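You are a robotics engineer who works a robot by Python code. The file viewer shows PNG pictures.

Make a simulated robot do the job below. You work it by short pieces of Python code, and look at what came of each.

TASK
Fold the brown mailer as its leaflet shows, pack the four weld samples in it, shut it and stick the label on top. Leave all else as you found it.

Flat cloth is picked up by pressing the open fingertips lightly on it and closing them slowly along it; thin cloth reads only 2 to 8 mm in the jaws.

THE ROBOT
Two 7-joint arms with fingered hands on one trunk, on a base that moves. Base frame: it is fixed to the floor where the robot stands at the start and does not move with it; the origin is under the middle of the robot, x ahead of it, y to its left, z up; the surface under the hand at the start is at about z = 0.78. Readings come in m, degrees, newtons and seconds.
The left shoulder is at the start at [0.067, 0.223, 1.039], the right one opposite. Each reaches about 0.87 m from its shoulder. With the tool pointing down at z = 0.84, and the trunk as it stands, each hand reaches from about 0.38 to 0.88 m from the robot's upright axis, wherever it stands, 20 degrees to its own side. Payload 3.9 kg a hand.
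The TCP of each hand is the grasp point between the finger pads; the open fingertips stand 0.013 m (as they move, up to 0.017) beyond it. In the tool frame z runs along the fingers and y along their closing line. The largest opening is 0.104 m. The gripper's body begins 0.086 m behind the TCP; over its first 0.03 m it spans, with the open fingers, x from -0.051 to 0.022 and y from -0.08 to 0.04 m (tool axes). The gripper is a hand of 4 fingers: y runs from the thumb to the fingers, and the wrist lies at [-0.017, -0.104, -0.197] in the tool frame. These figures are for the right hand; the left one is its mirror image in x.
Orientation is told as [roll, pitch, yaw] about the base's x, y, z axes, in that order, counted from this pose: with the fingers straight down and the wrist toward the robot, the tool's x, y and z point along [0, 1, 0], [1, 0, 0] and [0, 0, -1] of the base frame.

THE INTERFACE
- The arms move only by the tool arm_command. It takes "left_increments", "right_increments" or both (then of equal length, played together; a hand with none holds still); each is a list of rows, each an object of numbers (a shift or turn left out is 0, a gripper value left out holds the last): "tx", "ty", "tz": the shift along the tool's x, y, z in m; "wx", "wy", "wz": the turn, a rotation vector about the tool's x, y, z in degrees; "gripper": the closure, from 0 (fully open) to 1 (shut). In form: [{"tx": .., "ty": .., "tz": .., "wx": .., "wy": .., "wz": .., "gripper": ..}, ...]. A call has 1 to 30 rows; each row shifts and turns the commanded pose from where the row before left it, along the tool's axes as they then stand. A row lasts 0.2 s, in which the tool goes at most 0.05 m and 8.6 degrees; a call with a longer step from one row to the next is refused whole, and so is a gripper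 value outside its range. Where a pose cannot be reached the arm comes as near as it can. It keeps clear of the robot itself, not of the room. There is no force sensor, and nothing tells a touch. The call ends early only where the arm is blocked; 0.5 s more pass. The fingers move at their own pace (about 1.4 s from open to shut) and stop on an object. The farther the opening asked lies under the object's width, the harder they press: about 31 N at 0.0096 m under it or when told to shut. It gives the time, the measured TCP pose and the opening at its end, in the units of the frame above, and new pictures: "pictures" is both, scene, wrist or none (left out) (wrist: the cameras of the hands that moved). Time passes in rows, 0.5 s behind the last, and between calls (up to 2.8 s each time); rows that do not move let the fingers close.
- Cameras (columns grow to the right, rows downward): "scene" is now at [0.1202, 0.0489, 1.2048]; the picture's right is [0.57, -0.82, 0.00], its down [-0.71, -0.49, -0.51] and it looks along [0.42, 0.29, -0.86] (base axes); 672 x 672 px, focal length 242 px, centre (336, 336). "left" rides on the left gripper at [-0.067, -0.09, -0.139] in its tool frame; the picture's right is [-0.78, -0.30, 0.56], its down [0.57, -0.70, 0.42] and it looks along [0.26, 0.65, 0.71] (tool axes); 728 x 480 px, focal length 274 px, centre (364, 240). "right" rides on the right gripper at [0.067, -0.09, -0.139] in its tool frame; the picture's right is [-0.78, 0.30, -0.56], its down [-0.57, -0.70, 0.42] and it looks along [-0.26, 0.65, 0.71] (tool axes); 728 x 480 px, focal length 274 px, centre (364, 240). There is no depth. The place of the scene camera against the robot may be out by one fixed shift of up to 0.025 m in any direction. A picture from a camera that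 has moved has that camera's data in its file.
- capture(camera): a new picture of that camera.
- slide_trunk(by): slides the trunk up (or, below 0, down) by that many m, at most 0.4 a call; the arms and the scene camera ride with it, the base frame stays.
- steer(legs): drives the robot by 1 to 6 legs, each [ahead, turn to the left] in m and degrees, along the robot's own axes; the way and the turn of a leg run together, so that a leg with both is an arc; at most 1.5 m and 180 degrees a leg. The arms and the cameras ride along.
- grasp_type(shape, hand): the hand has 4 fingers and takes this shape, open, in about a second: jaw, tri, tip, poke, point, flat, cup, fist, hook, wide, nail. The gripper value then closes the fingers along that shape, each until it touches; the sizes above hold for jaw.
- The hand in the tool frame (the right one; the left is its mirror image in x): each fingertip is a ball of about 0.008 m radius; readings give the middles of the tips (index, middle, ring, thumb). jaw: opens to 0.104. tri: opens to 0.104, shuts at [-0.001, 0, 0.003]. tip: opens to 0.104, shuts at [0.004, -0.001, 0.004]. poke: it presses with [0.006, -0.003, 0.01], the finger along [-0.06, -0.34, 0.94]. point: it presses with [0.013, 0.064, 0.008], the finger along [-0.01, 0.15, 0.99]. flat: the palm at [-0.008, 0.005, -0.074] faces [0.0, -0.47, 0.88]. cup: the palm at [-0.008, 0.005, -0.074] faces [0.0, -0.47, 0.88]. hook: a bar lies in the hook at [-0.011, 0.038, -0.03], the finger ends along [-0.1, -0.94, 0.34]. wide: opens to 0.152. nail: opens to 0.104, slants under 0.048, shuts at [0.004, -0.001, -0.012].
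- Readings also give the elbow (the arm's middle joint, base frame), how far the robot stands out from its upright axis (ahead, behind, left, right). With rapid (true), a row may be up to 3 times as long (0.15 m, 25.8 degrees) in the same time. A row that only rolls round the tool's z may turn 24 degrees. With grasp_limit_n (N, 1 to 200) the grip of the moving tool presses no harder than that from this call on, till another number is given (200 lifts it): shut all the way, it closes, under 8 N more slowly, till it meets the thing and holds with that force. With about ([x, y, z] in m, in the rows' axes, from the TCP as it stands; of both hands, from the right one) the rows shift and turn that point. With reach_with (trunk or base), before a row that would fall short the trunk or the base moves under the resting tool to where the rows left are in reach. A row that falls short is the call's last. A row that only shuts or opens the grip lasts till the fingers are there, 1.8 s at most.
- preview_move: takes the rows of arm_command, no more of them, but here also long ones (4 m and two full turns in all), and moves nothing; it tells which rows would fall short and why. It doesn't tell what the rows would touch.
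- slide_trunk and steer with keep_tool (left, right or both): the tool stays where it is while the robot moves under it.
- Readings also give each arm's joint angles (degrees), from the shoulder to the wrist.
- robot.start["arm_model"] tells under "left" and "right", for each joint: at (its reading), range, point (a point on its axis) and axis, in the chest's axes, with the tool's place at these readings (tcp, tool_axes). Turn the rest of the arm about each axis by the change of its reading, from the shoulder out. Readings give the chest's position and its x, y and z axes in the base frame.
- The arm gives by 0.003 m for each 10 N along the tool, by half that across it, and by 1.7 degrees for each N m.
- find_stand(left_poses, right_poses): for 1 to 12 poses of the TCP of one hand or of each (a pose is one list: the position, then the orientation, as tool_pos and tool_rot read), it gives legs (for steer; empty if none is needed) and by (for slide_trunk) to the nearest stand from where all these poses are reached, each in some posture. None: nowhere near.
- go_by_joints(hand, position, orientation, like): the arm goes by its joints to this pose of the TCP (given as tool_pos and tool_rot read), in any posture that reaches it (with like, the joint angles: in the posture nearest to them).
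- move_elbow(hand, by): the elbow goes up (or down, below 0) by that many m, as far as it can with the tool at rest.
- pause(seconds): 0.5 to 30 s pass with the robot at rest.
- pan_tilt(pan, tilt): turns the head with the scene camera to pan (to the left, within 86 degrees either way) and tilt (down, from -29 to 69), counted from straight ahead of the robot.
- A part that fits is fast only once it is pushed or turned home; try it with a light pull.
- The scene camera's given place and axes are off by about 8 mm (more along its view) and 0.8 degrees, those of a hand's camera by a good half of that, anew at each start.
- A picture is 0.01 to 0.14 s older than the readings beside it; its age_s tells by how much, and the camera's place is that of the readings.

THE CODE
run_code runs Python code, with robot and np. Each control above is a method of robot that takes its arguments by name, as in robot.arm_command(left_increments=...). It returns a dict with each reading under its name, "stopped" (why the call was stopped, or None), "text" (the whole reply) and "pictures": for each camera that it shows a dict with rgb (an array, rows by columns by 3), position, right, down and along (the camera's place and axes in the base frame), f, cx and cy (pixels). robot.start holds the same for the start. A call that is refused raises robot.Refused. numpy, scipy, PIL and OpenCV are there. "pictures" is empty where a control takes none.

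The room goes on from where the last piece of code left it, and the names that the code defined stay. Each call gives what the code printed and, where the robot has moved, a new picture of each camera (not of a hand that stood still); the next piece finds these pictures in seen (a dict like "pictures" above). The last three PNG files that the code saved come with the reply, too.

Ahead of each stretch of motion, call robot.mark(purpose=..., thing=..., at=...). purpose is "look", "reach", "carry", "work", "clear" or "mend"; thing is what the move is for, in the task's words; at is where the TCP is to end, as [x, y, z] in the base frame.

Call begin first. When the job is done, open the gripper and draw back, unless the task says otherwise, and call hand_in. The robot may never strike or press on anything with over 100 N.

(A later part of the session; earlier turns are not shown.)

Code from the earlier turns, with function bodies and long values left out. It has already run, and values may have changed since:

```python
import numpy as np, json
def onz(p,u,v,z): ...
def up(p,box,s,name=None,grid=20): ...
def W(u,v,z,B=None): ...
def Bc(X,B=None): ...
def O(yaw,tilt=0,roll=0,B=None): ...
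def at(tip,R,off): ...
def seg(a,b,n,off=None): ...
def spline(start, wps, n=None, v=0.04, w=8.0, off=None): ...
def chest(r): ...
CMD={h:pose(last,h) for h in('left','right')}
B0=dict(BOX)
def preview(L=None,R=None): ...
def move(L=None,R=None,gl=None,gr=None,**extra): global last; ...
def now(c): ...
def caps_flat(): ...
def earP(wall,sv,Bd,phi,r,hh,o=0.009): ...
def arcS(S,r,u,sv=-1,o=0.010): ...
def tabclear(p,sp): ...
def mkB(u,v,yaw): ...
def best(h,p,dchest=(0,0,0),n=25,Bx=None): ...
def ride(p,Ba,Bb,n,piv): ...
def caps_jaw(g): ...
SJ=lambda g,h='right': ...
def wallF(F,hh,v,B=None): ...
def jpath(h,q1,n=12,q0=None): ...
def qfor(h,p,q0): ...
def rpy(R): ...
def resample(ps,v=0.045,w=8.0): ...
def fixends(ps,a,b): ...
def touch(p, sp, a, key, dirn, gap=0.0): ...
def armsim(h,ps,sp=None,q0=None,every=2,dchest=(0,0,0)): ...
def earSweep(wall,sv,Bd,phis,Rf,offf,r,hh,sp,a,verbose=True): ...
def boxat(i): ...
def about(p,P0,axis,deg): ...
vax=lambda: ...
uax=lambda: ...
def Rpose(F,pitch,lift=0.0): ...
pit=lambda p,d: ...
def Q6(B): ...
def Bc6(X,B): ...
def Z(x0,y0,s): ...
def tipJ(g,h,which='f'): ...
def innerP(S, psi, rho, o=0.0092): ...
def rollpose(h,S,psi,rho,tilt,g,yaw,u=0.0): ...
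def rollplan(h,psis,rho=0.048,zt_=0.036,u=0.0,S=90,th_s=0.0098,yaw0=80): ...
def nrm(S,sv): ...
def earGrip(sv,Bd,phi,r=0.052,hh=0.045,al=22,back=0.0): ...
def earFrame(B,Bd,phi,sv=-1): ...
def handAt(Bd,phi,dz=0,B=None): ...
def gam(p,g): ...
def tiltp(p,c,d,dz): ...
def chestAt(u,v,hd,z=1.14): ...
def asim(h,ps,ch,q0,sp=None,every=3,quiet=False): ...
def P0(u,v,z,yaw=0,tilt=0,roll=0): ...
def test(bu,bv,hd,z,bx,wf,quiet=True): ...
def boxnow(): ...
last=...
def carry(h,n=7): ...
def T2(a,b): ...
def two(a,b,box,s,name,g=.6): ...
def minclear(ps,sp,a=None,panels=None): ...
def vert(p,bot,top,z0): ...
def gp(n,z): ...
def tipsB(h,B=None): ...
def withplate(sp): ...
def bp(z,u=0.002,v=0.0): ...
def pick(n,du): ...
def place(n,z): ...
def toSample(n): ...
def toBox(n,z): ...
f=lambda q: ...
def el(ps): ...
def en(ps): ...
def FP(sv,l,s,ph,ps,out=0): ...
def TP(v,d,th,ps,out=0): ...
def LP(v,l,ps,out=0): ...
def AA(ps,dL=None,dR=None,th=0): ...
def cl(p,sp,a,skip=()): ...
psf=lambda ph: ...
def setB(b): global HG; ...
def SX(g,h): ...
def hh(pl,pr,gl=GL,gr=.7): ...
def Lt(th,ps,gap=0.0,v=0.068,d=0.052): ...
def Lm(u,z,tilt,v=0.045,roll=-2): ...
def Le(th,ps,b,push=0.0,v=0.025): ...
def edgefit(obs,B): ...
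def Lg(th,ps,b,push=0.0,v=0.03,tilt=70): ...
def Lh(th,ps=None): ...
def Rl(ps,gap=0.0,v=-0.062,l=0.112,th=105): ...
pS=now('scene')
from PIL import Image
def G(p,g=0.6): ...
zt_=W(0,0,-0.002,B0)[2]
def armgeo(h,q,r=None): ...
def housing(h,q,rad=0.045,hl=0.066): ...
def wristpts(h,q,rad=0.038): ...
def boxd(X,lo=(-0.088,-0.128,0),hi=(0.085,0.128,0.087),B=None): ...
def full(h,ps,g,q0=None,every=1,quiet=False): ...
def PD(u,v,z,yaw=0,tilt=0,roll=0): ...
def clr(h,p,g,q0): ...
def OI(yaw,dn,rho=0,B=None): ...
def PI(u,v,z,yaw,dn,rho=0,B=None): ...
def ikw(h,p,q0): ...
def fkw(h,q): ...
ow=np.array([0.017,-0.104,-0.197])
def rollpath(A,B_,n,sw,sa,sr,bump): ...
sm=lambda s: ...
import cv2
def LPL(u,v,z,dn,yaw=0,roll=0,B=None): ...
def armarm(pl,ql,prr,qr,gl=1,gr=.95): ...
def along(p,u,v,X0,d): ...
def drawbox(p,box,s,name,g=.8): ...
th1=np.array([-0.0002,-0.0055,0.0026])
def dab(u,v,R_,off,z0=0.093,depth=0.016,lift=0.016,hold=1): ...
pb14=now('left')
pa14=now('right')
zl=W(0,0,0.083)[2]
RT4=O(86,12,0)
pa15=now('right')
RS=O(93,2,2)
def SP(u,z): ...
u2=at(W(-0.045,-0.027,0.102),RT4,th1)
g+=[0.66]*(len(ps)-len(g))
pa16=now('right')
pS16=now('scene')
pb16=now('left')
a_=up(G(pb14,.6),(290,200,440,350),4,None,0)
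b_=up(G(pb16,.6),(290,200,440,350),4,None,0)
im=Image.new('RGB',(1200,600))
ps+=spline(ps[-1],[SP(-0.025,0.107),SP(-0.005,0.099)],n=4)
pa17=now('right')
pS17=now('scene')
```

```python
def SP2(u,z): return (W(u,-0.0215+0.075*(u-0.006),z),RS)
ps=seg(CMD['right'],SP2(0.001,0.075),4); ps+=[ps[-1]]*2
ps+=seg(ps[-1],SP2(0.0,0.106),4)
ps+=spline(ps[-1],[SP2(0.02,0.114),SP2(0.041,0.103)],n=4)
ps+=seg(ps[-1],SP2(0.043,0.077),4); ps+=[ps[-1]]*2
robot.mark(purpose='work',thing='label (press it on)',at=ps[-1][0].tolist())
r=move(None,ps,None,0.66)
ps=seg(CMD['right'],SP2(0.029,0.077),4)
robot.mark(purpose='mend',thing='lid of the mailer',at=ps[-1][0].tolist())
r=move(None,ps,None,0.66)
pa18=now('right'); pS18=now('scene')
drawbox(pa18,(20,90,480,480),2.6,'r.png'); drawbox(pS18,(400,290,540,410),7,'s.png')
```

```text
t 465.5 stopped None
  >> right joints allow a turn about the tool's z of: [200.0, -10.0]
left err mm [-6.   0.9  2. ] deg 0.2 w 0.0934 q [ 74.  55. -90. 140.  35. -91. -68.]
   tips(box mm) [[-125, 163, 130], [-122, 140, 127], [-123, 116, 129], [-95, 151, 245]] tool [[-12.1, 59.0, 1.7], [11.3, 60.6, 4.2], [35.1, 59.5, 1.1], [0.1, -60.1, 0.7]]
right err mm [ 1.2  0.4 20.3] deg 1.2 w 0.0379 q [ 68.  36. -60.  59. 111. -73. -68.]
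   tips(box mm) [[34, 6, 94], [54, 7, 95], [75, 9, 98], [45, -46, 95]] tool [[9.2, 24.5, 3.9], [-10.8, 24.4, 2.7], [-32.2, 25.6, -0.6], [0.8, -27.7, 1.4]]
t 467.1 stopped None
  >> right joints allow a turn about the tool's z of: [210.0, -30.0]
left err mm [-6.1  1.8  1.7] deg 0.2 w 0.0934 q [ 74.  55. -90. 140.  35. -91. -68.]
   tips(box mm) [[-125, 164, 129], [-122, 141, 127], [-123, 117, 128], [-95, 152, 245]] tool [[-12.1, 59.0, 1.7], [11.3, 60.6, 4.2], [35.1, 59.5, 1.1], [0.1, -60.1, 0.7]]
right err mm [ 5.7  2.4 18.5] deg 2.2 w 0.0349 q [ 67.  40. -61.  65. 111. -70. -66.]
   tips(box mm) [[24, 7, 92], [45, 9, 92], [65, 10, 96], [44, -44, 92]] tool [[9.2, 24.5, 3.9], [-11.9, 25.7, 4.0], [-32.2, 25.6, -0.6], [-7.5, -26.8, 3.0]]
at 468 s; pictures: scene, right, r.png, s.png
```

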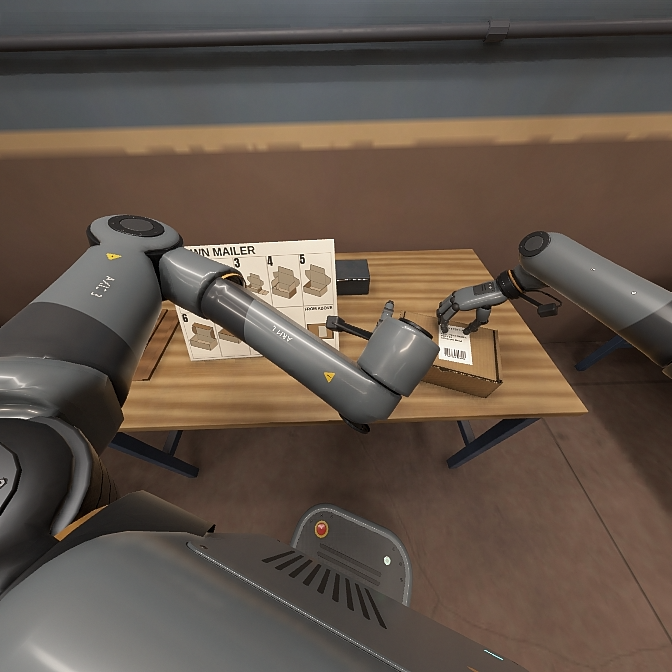

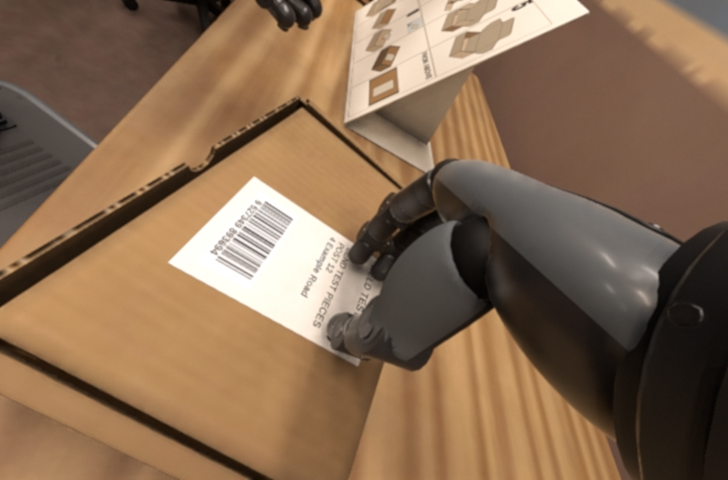

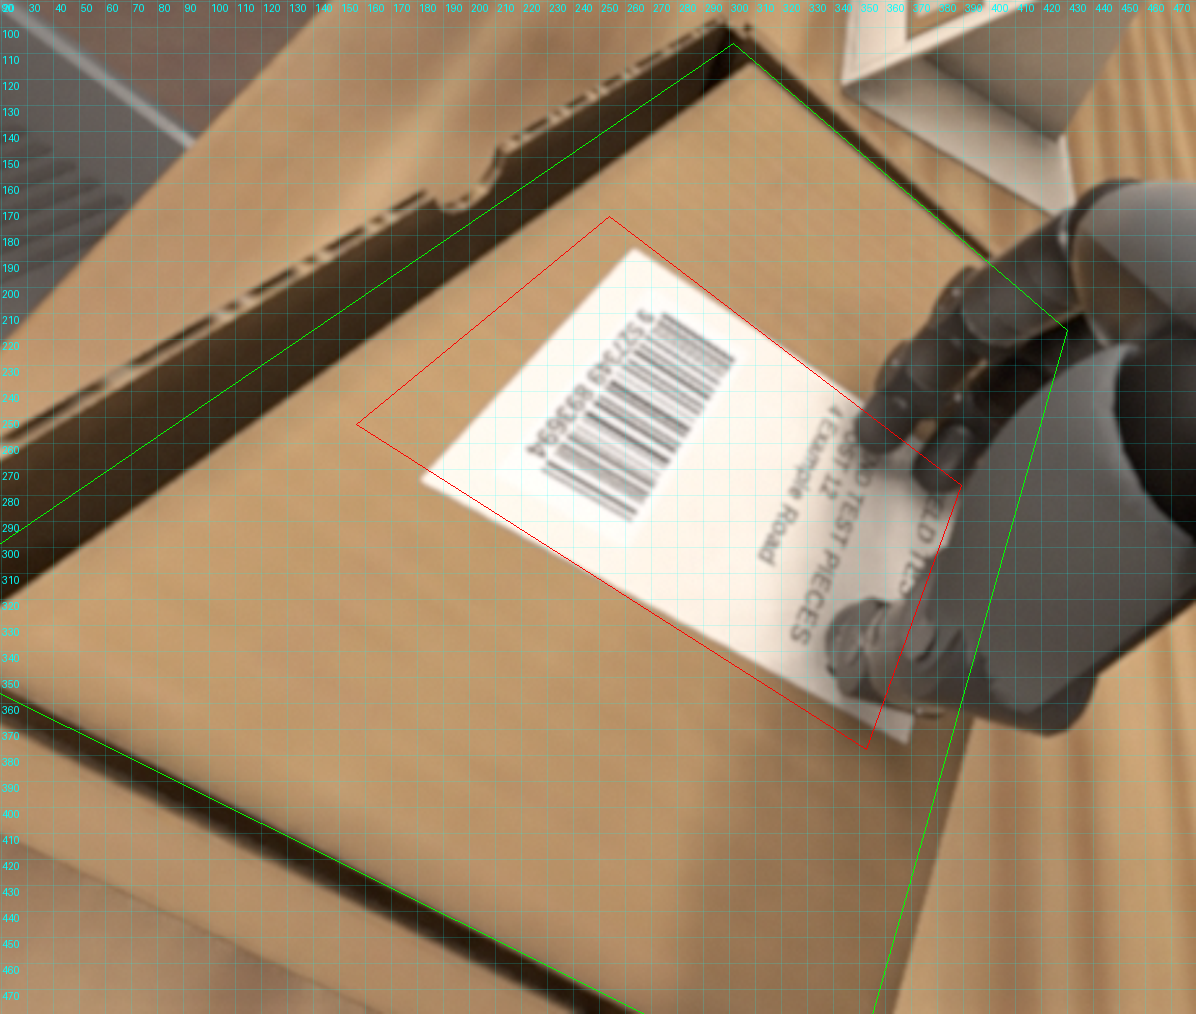

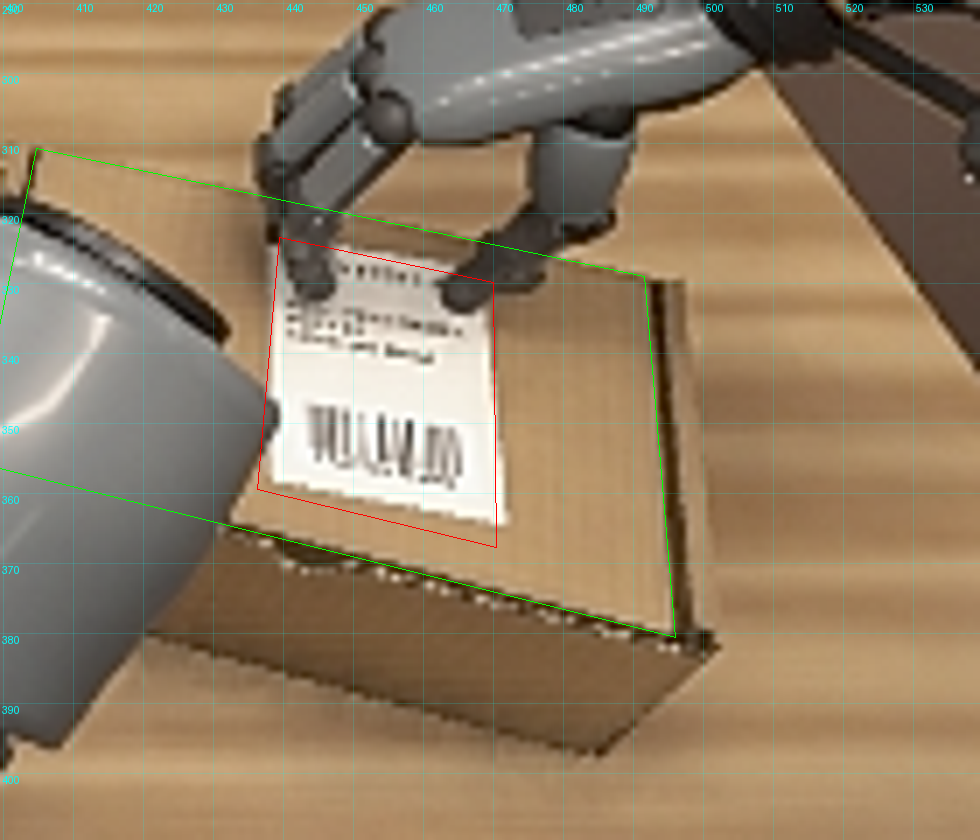

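```python
ps=seg(CMD['right'],SP2(0.029,0.089),3); ps+=seg(ps[-1],SP2(0.009,0.0905),4); ps+=seg(ps[-1],SP2(0.002,0.118),3)
robot.mark(purpose='work',thing='label (light wipe, to check that it sticks)',at=ps[-1][0].tolist())
r=move(None,ps,None,0.66)
pa19=now('right'); pS19=now('scene')
drawbox(pa19,(20,90,480,480),2.6,'r.png')
a_=up(G(pS18,.8),(415,300,515,400),6,None,10); b_=up(G(pS19,.8),(415,300,515,400),6,None,10)
im=Image.new('RGB',(1200,600)); im.paste(a_,(0,0)); im.paste(b_,(600,0)); im.save('s.png')
```

```text
t 471.3 stopped None
  >> right joints allow a turn about the tool's z of: [210.0, -60.0]
left err mm [-3.  -0.   1.1] deg 0.3 w 0.0934 q [ 74.  55. -90. 140.  35. -91. -68.]
   tips(box mm) [[-122, 162, 129], [-119, 139, 126], [-120, 115, 128], [-92, 150, 244]] tool [[-12.1, 59.0, 1.7], [11.3, 60.6, 4.2], [35.1, 59.5, 1.1], [0.1, -60.1, 0.7]]
right err mm [ 2.5  0.3 -0.3] deg 0.3 w 0.0362 q [ 65.  48. -59.  78. 112. -70. -60.]
   tips(box mm) [[-6, 3, 115], [13, 4, 115], [35, 6, 118], [4, -49, 114]] tool [[9.2, 24.5, 3.9], [-10.4, 24.4, 3.6], [-32.2, 25.6, -0.6], [1.8, -27.6, 3.2]]
at 472 s; pictures: scene, right, r.png, s.png
```

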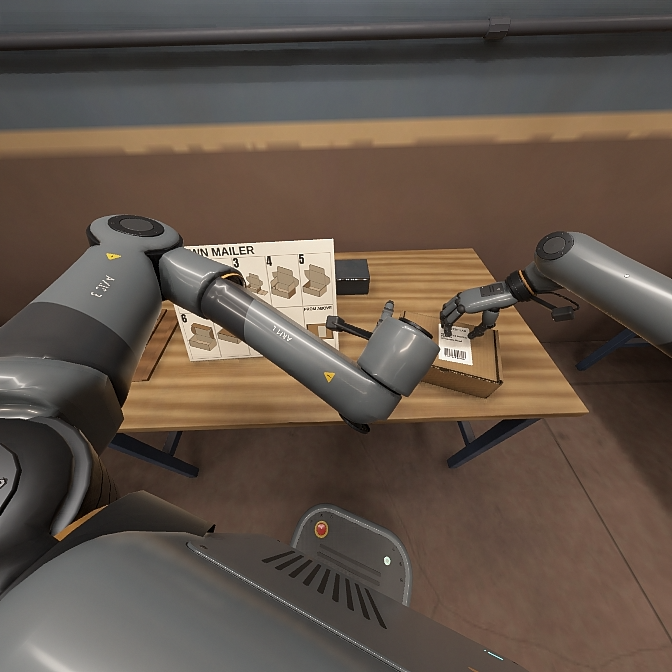

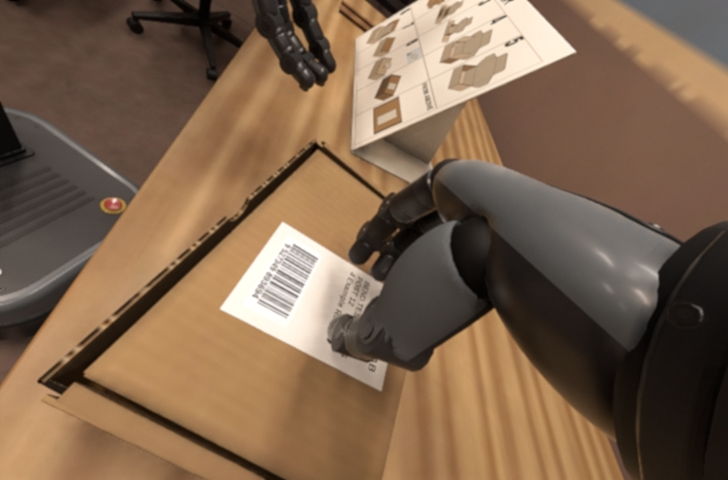

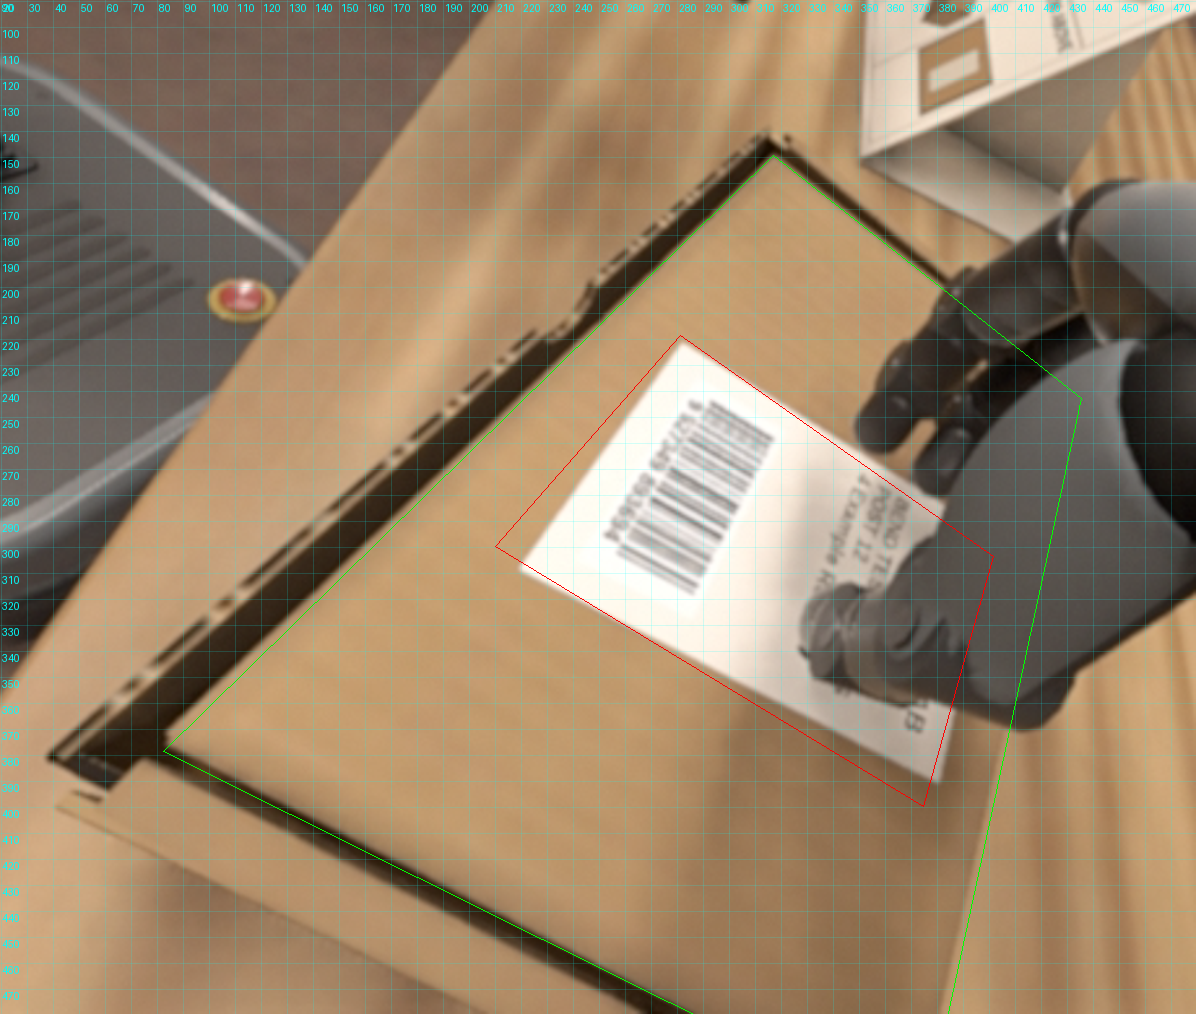

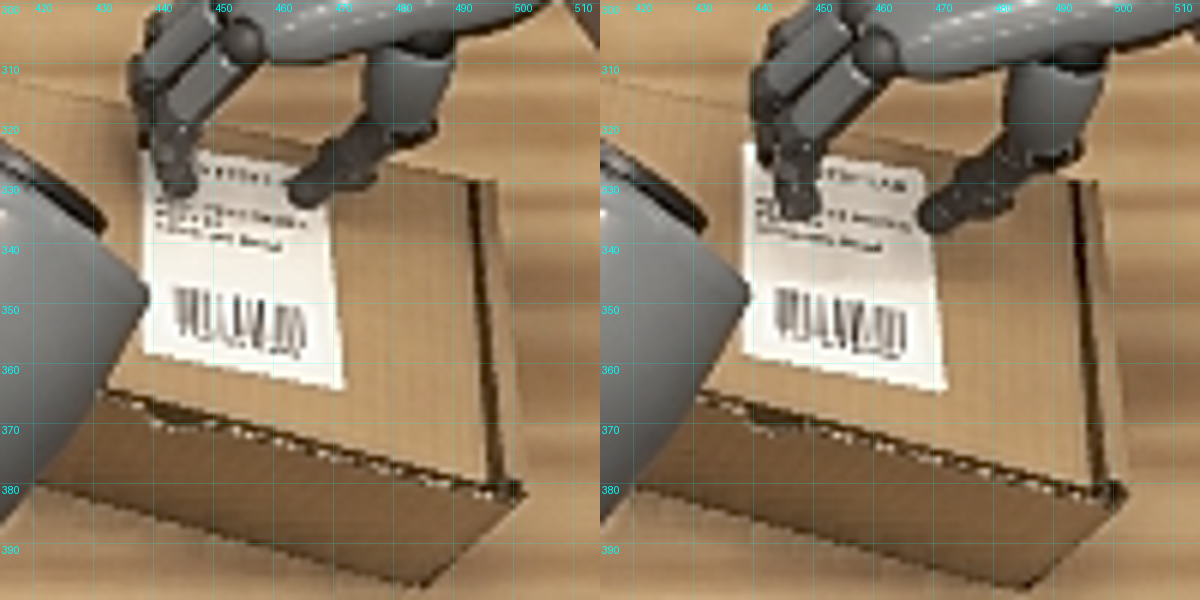

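```python
cp,cR=chest(last)
RF=(W(-0.035,-0.15,0.215),O(75,8,0))
Rr=spline(CMD['right'],[(W(-0.004,-0.045,0.165),O(90,3,1)),RF],v=0.028,w=5)
wl=CMD['left'][0]+CMD['left'][1]@ow
R2=LPL(0,0,0,-8,-14,-4)[1]; LF2=(wl-R2@ow+W(-0.005,-0.005,0)-W(0,0,0),R2)
Lr=seg(CMD['left'],LF2,len(Rr))
gR=list(np.linspace(0.6,0,len(Rr)))
full('right',Rr,gR,every=3); full('left',Lr,0.0,every=3); print(armarm(LF2,last['left_joint angles'],RF,last['right_joint angles'],0,0))
robot.mark(purpose='clear',thing='mailer',at=RF[0].tolist())
r=move(Lr,Rr,0.0,gR)
pa20=now('right'); pS20=now('scene'); pb20=now('left')
Image.fromarray(G(pa20,.8)['rgb']).resize((1456,960),Image.LANCZOS).save('r.png')
up(G(pS20,.8),(100,220,600,440),3,'s.png',0)
```

```text
0 q[65, 51, -58, 82, 113, -70, -57] e0.000 mg45 arm: box 196 leaf 397 tab 281 | hand: box 43 th leaf 274 mid2 disp 308 tab 130
3 q[62, 65, -53, 93, 117, -67, -51] e0.000 mg47 arm: box 255 leaf 473 tab 329 | hand: box 93 th leaf 324 idx disp 362 tab 180
6 q[56, 78, -48, 99, 124, -62, -51] e0.000 mg40 arm: box 301 leaf 554 tab 344 | hand: box 124 mid leaf 385 idx disp 426 tab 198
0 q[74, 55, -91, 139, 32, -90, -68] e0.000 mg5 arm: box 270 leaf 253 tab 258 | hand: box 43 mid leaf 153 idx disp 338 tab 123
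3 q[75, 54, -92, 139, 26, -91, -66] e0.000 mg5 arm: box 268 leaf 251 tab 255 | hand: box 57 mid leaf 157 idx disp 327 tab 140
6 q[75, 53, -93, 137, 19, -91, -64] e0.000 mg7 arm: box 259 leaf 248 tab 251 | hand: box 72 idx leaf 162 idx disp 317 tab 158
((180, 'ring', 'idx'), 319, 268, 323, np.float64(0.0), np.float64(0.0))
t 475.6 stopped None
  >> left joints allow a turn about the tool's z of: [100.0, -270.0]
  >> right joints allow a turn about the tool's z of: [190.0, -140.0]
left err mm [-2.2  0.6  0.3] deg 0.2 w 0.0934 q [ 76.  53. -93. 137.  19. -92. -64.]
   tips(box mm) [[-76, 145, 173], [-72, 122, 173], [-74, 98, 176], [-77, 141, 292]] tool [[-12.1, 59.0, 1.7], [11.3, 60.6, 4.2], [35.1, 59.5, 1.1], [0.1, -60.1, 0.7]]
right err mm [ 1.8 -1.8 -1. ] deg 0.3 w 0.0954 q [ 56.  78. -48.  98. 124. -63. -52.]
   tips(box mm) [[-30, -96, 217], [-8, -97, 219], [15, -105, 222], [-48, -209, 205]] tool [[11.6, 55.1, 4.4], [-10.8, 59.3, 3.8], [-34.4, 58.3, 0.6], [-0.2, -59.2, 0.2]]
at 477 s; pictures: scene, right, left, r.png, s.png
```

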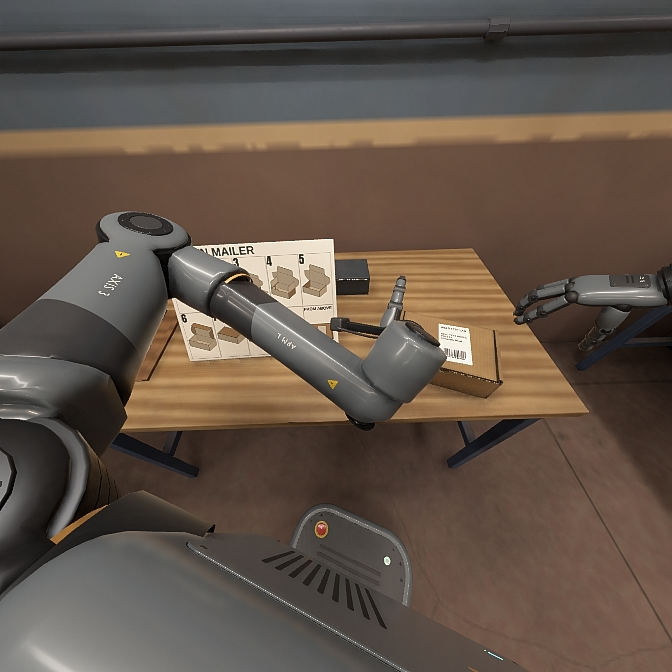

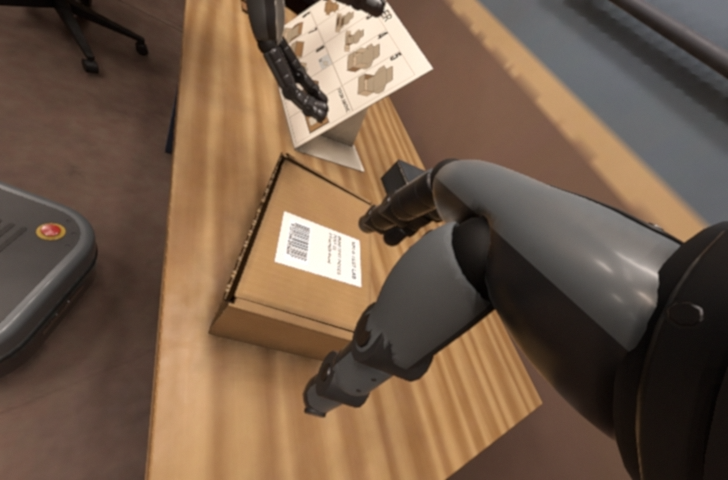

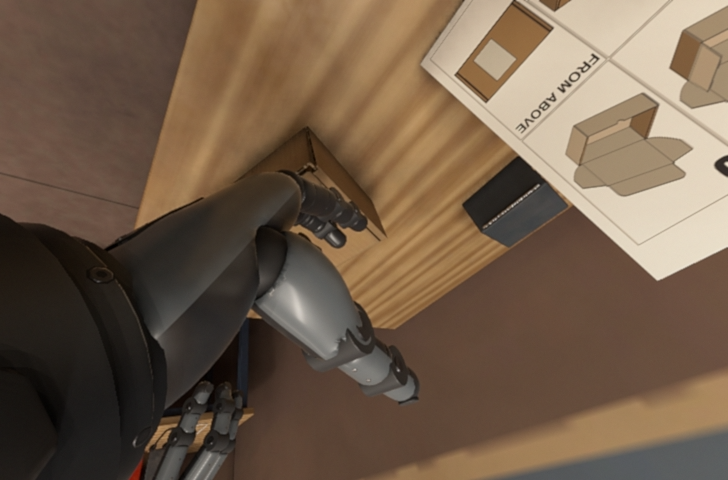

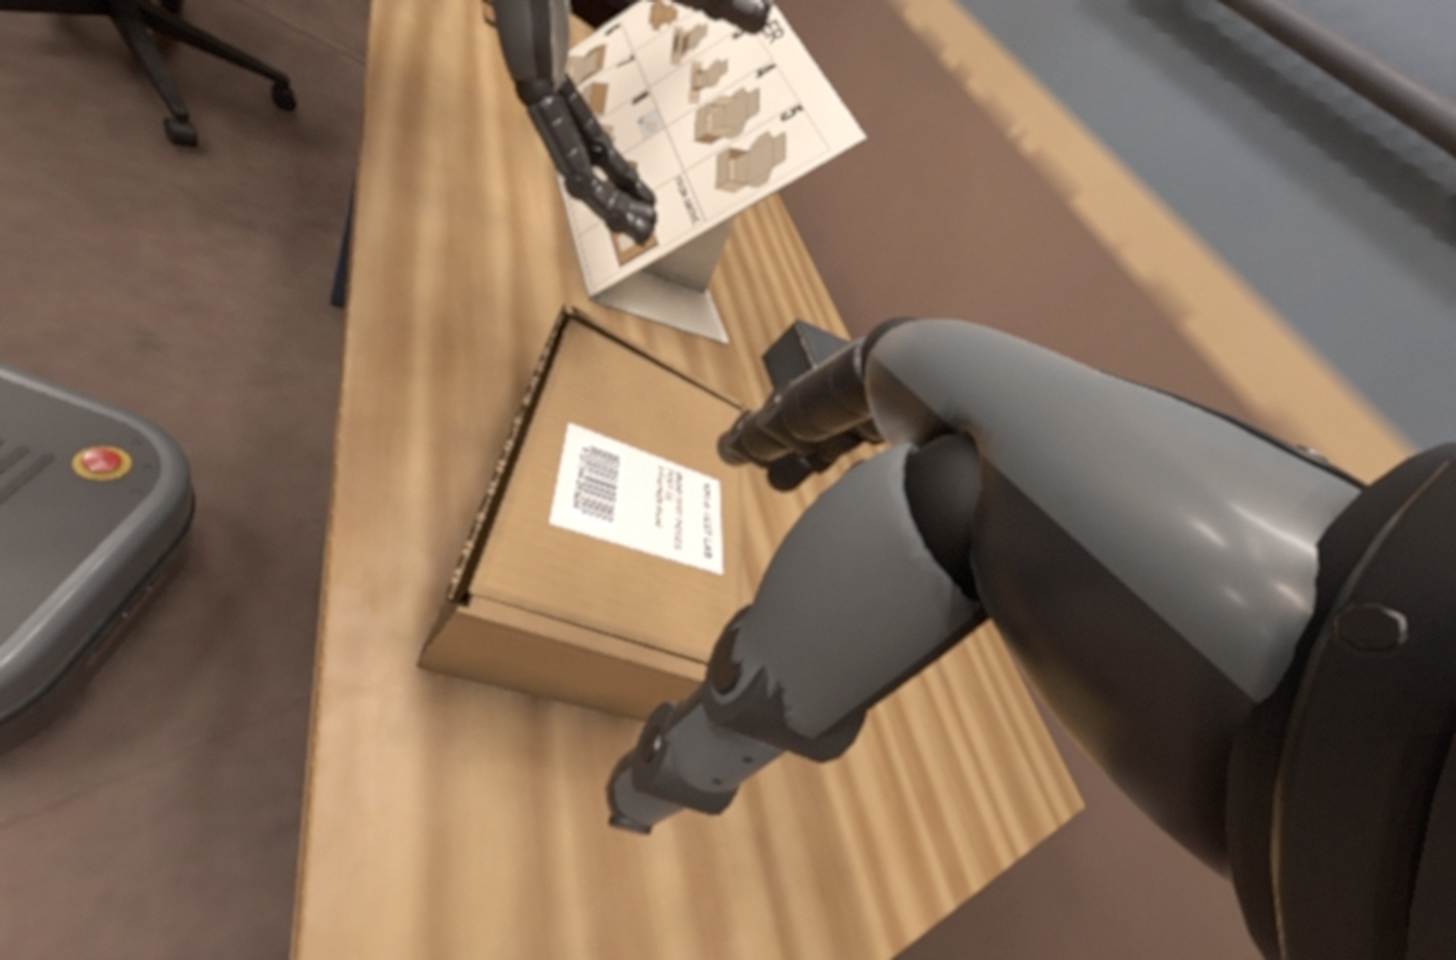

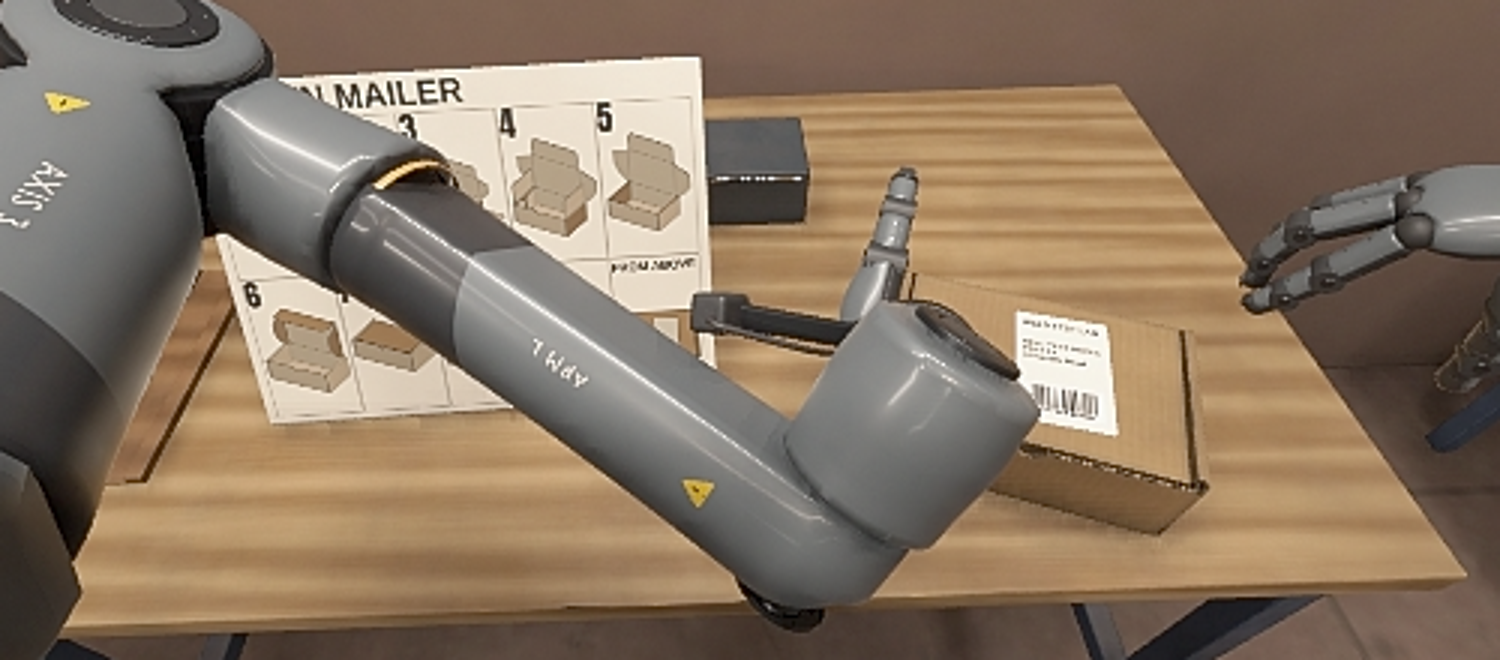

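```python
last=robot.pause(seconds=5)
pa21=now('right'); pS21=now('scene')
a_=up(G(pa20,.8),(200,140,400,360),3,None,0); b_=up(G(pa21,.8),(200,140,400,360),3,None,0)
im=Image.new('RGB',(1200,660)); im.paste(a_,(0,0)); im.paste(b_,(600,0)); im.save('a.png')
g_=pa21['rgb'].astype(float).min(2); m=(g_>190).astype(np.uint8); m[:205]=0; m[295:]=0; m[:,:268]=0; m[:,366:]=0
cnt=max(cv2.findContours(m,cv2.RETR_EXTERNAL,cv2.CHAIN_APPROX_NONE)[0],key=cv2.contourArea)[:,0]
XY=np.array([Bc(onz(pa21,u,v,zl))[:2] for u,v in cnt],np.float32); rc=cv2.minAreaRect(XY*1000); print('label centre, size, angle',np.round(rc[0],1),np.round(rc[1],1),round(rc[2],1))
print('lid',[np.round(Bc(onz(pa21,u,v,zl))[:2],4).tolist() for u,v in[(234.5,296.5),(285.5,158.5),(371,205)]])
print('dispenser foot, before / now',np.round(Bc(onz(pS,367.7,293.3,zt_),B0),3),np.round(Bc(onz(pS21,368.3,293.7,zt_),B0),3))
a_=up(pS,(300,225,400,370),4,None,0); b_=up(pS21,(300,225,400,370),4,None,0)
im=Image.new('RGB',(800,580)); im.paste(a_,(0,0)); im.paste(b_,(400,0)); im.save('b.png')
```

```text
label centre, size, angle [ -2.6 -19.4] [117.5  76.1] 5.2
lid [[-0.0841, -0.1146], [-0.0818, 0.111], [0.0758, 0.1158]]
dispenser foot, before / now [ 0.311  0.204 -0.002] [ 0.308  0.203 -0.002]
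at 485 s; pictures: scene, a.png, b.png
```

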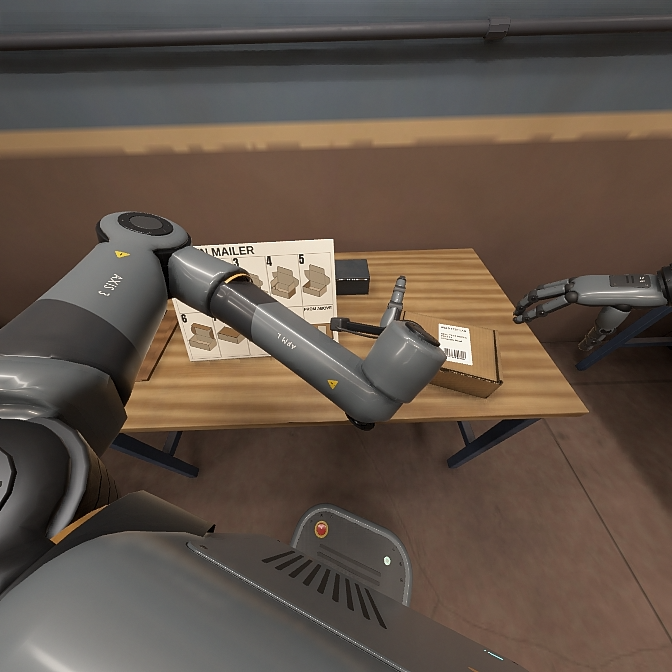

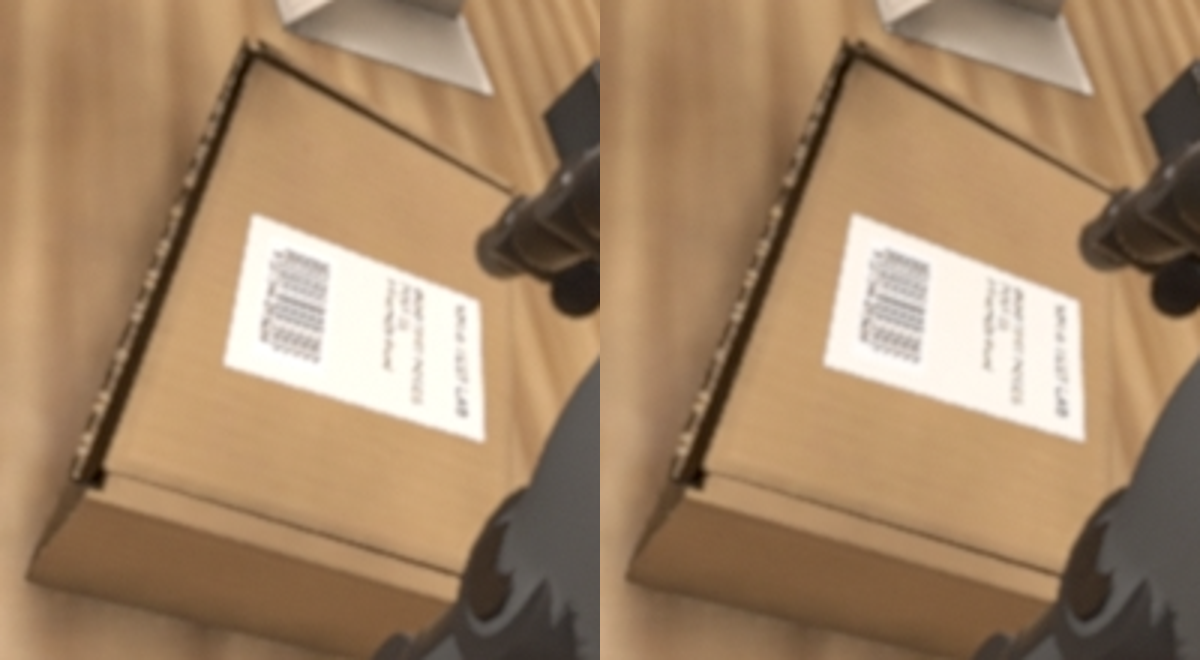

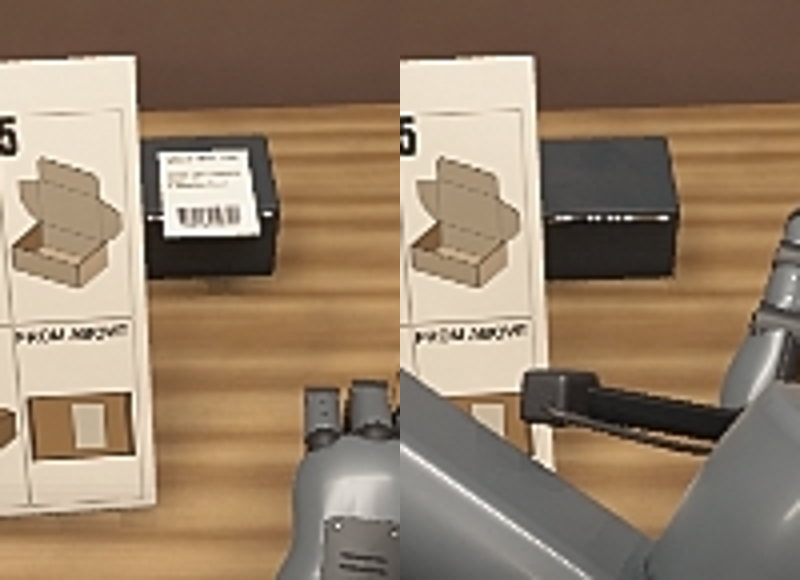

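Request:
hand_in()

```text
Handed in.
```

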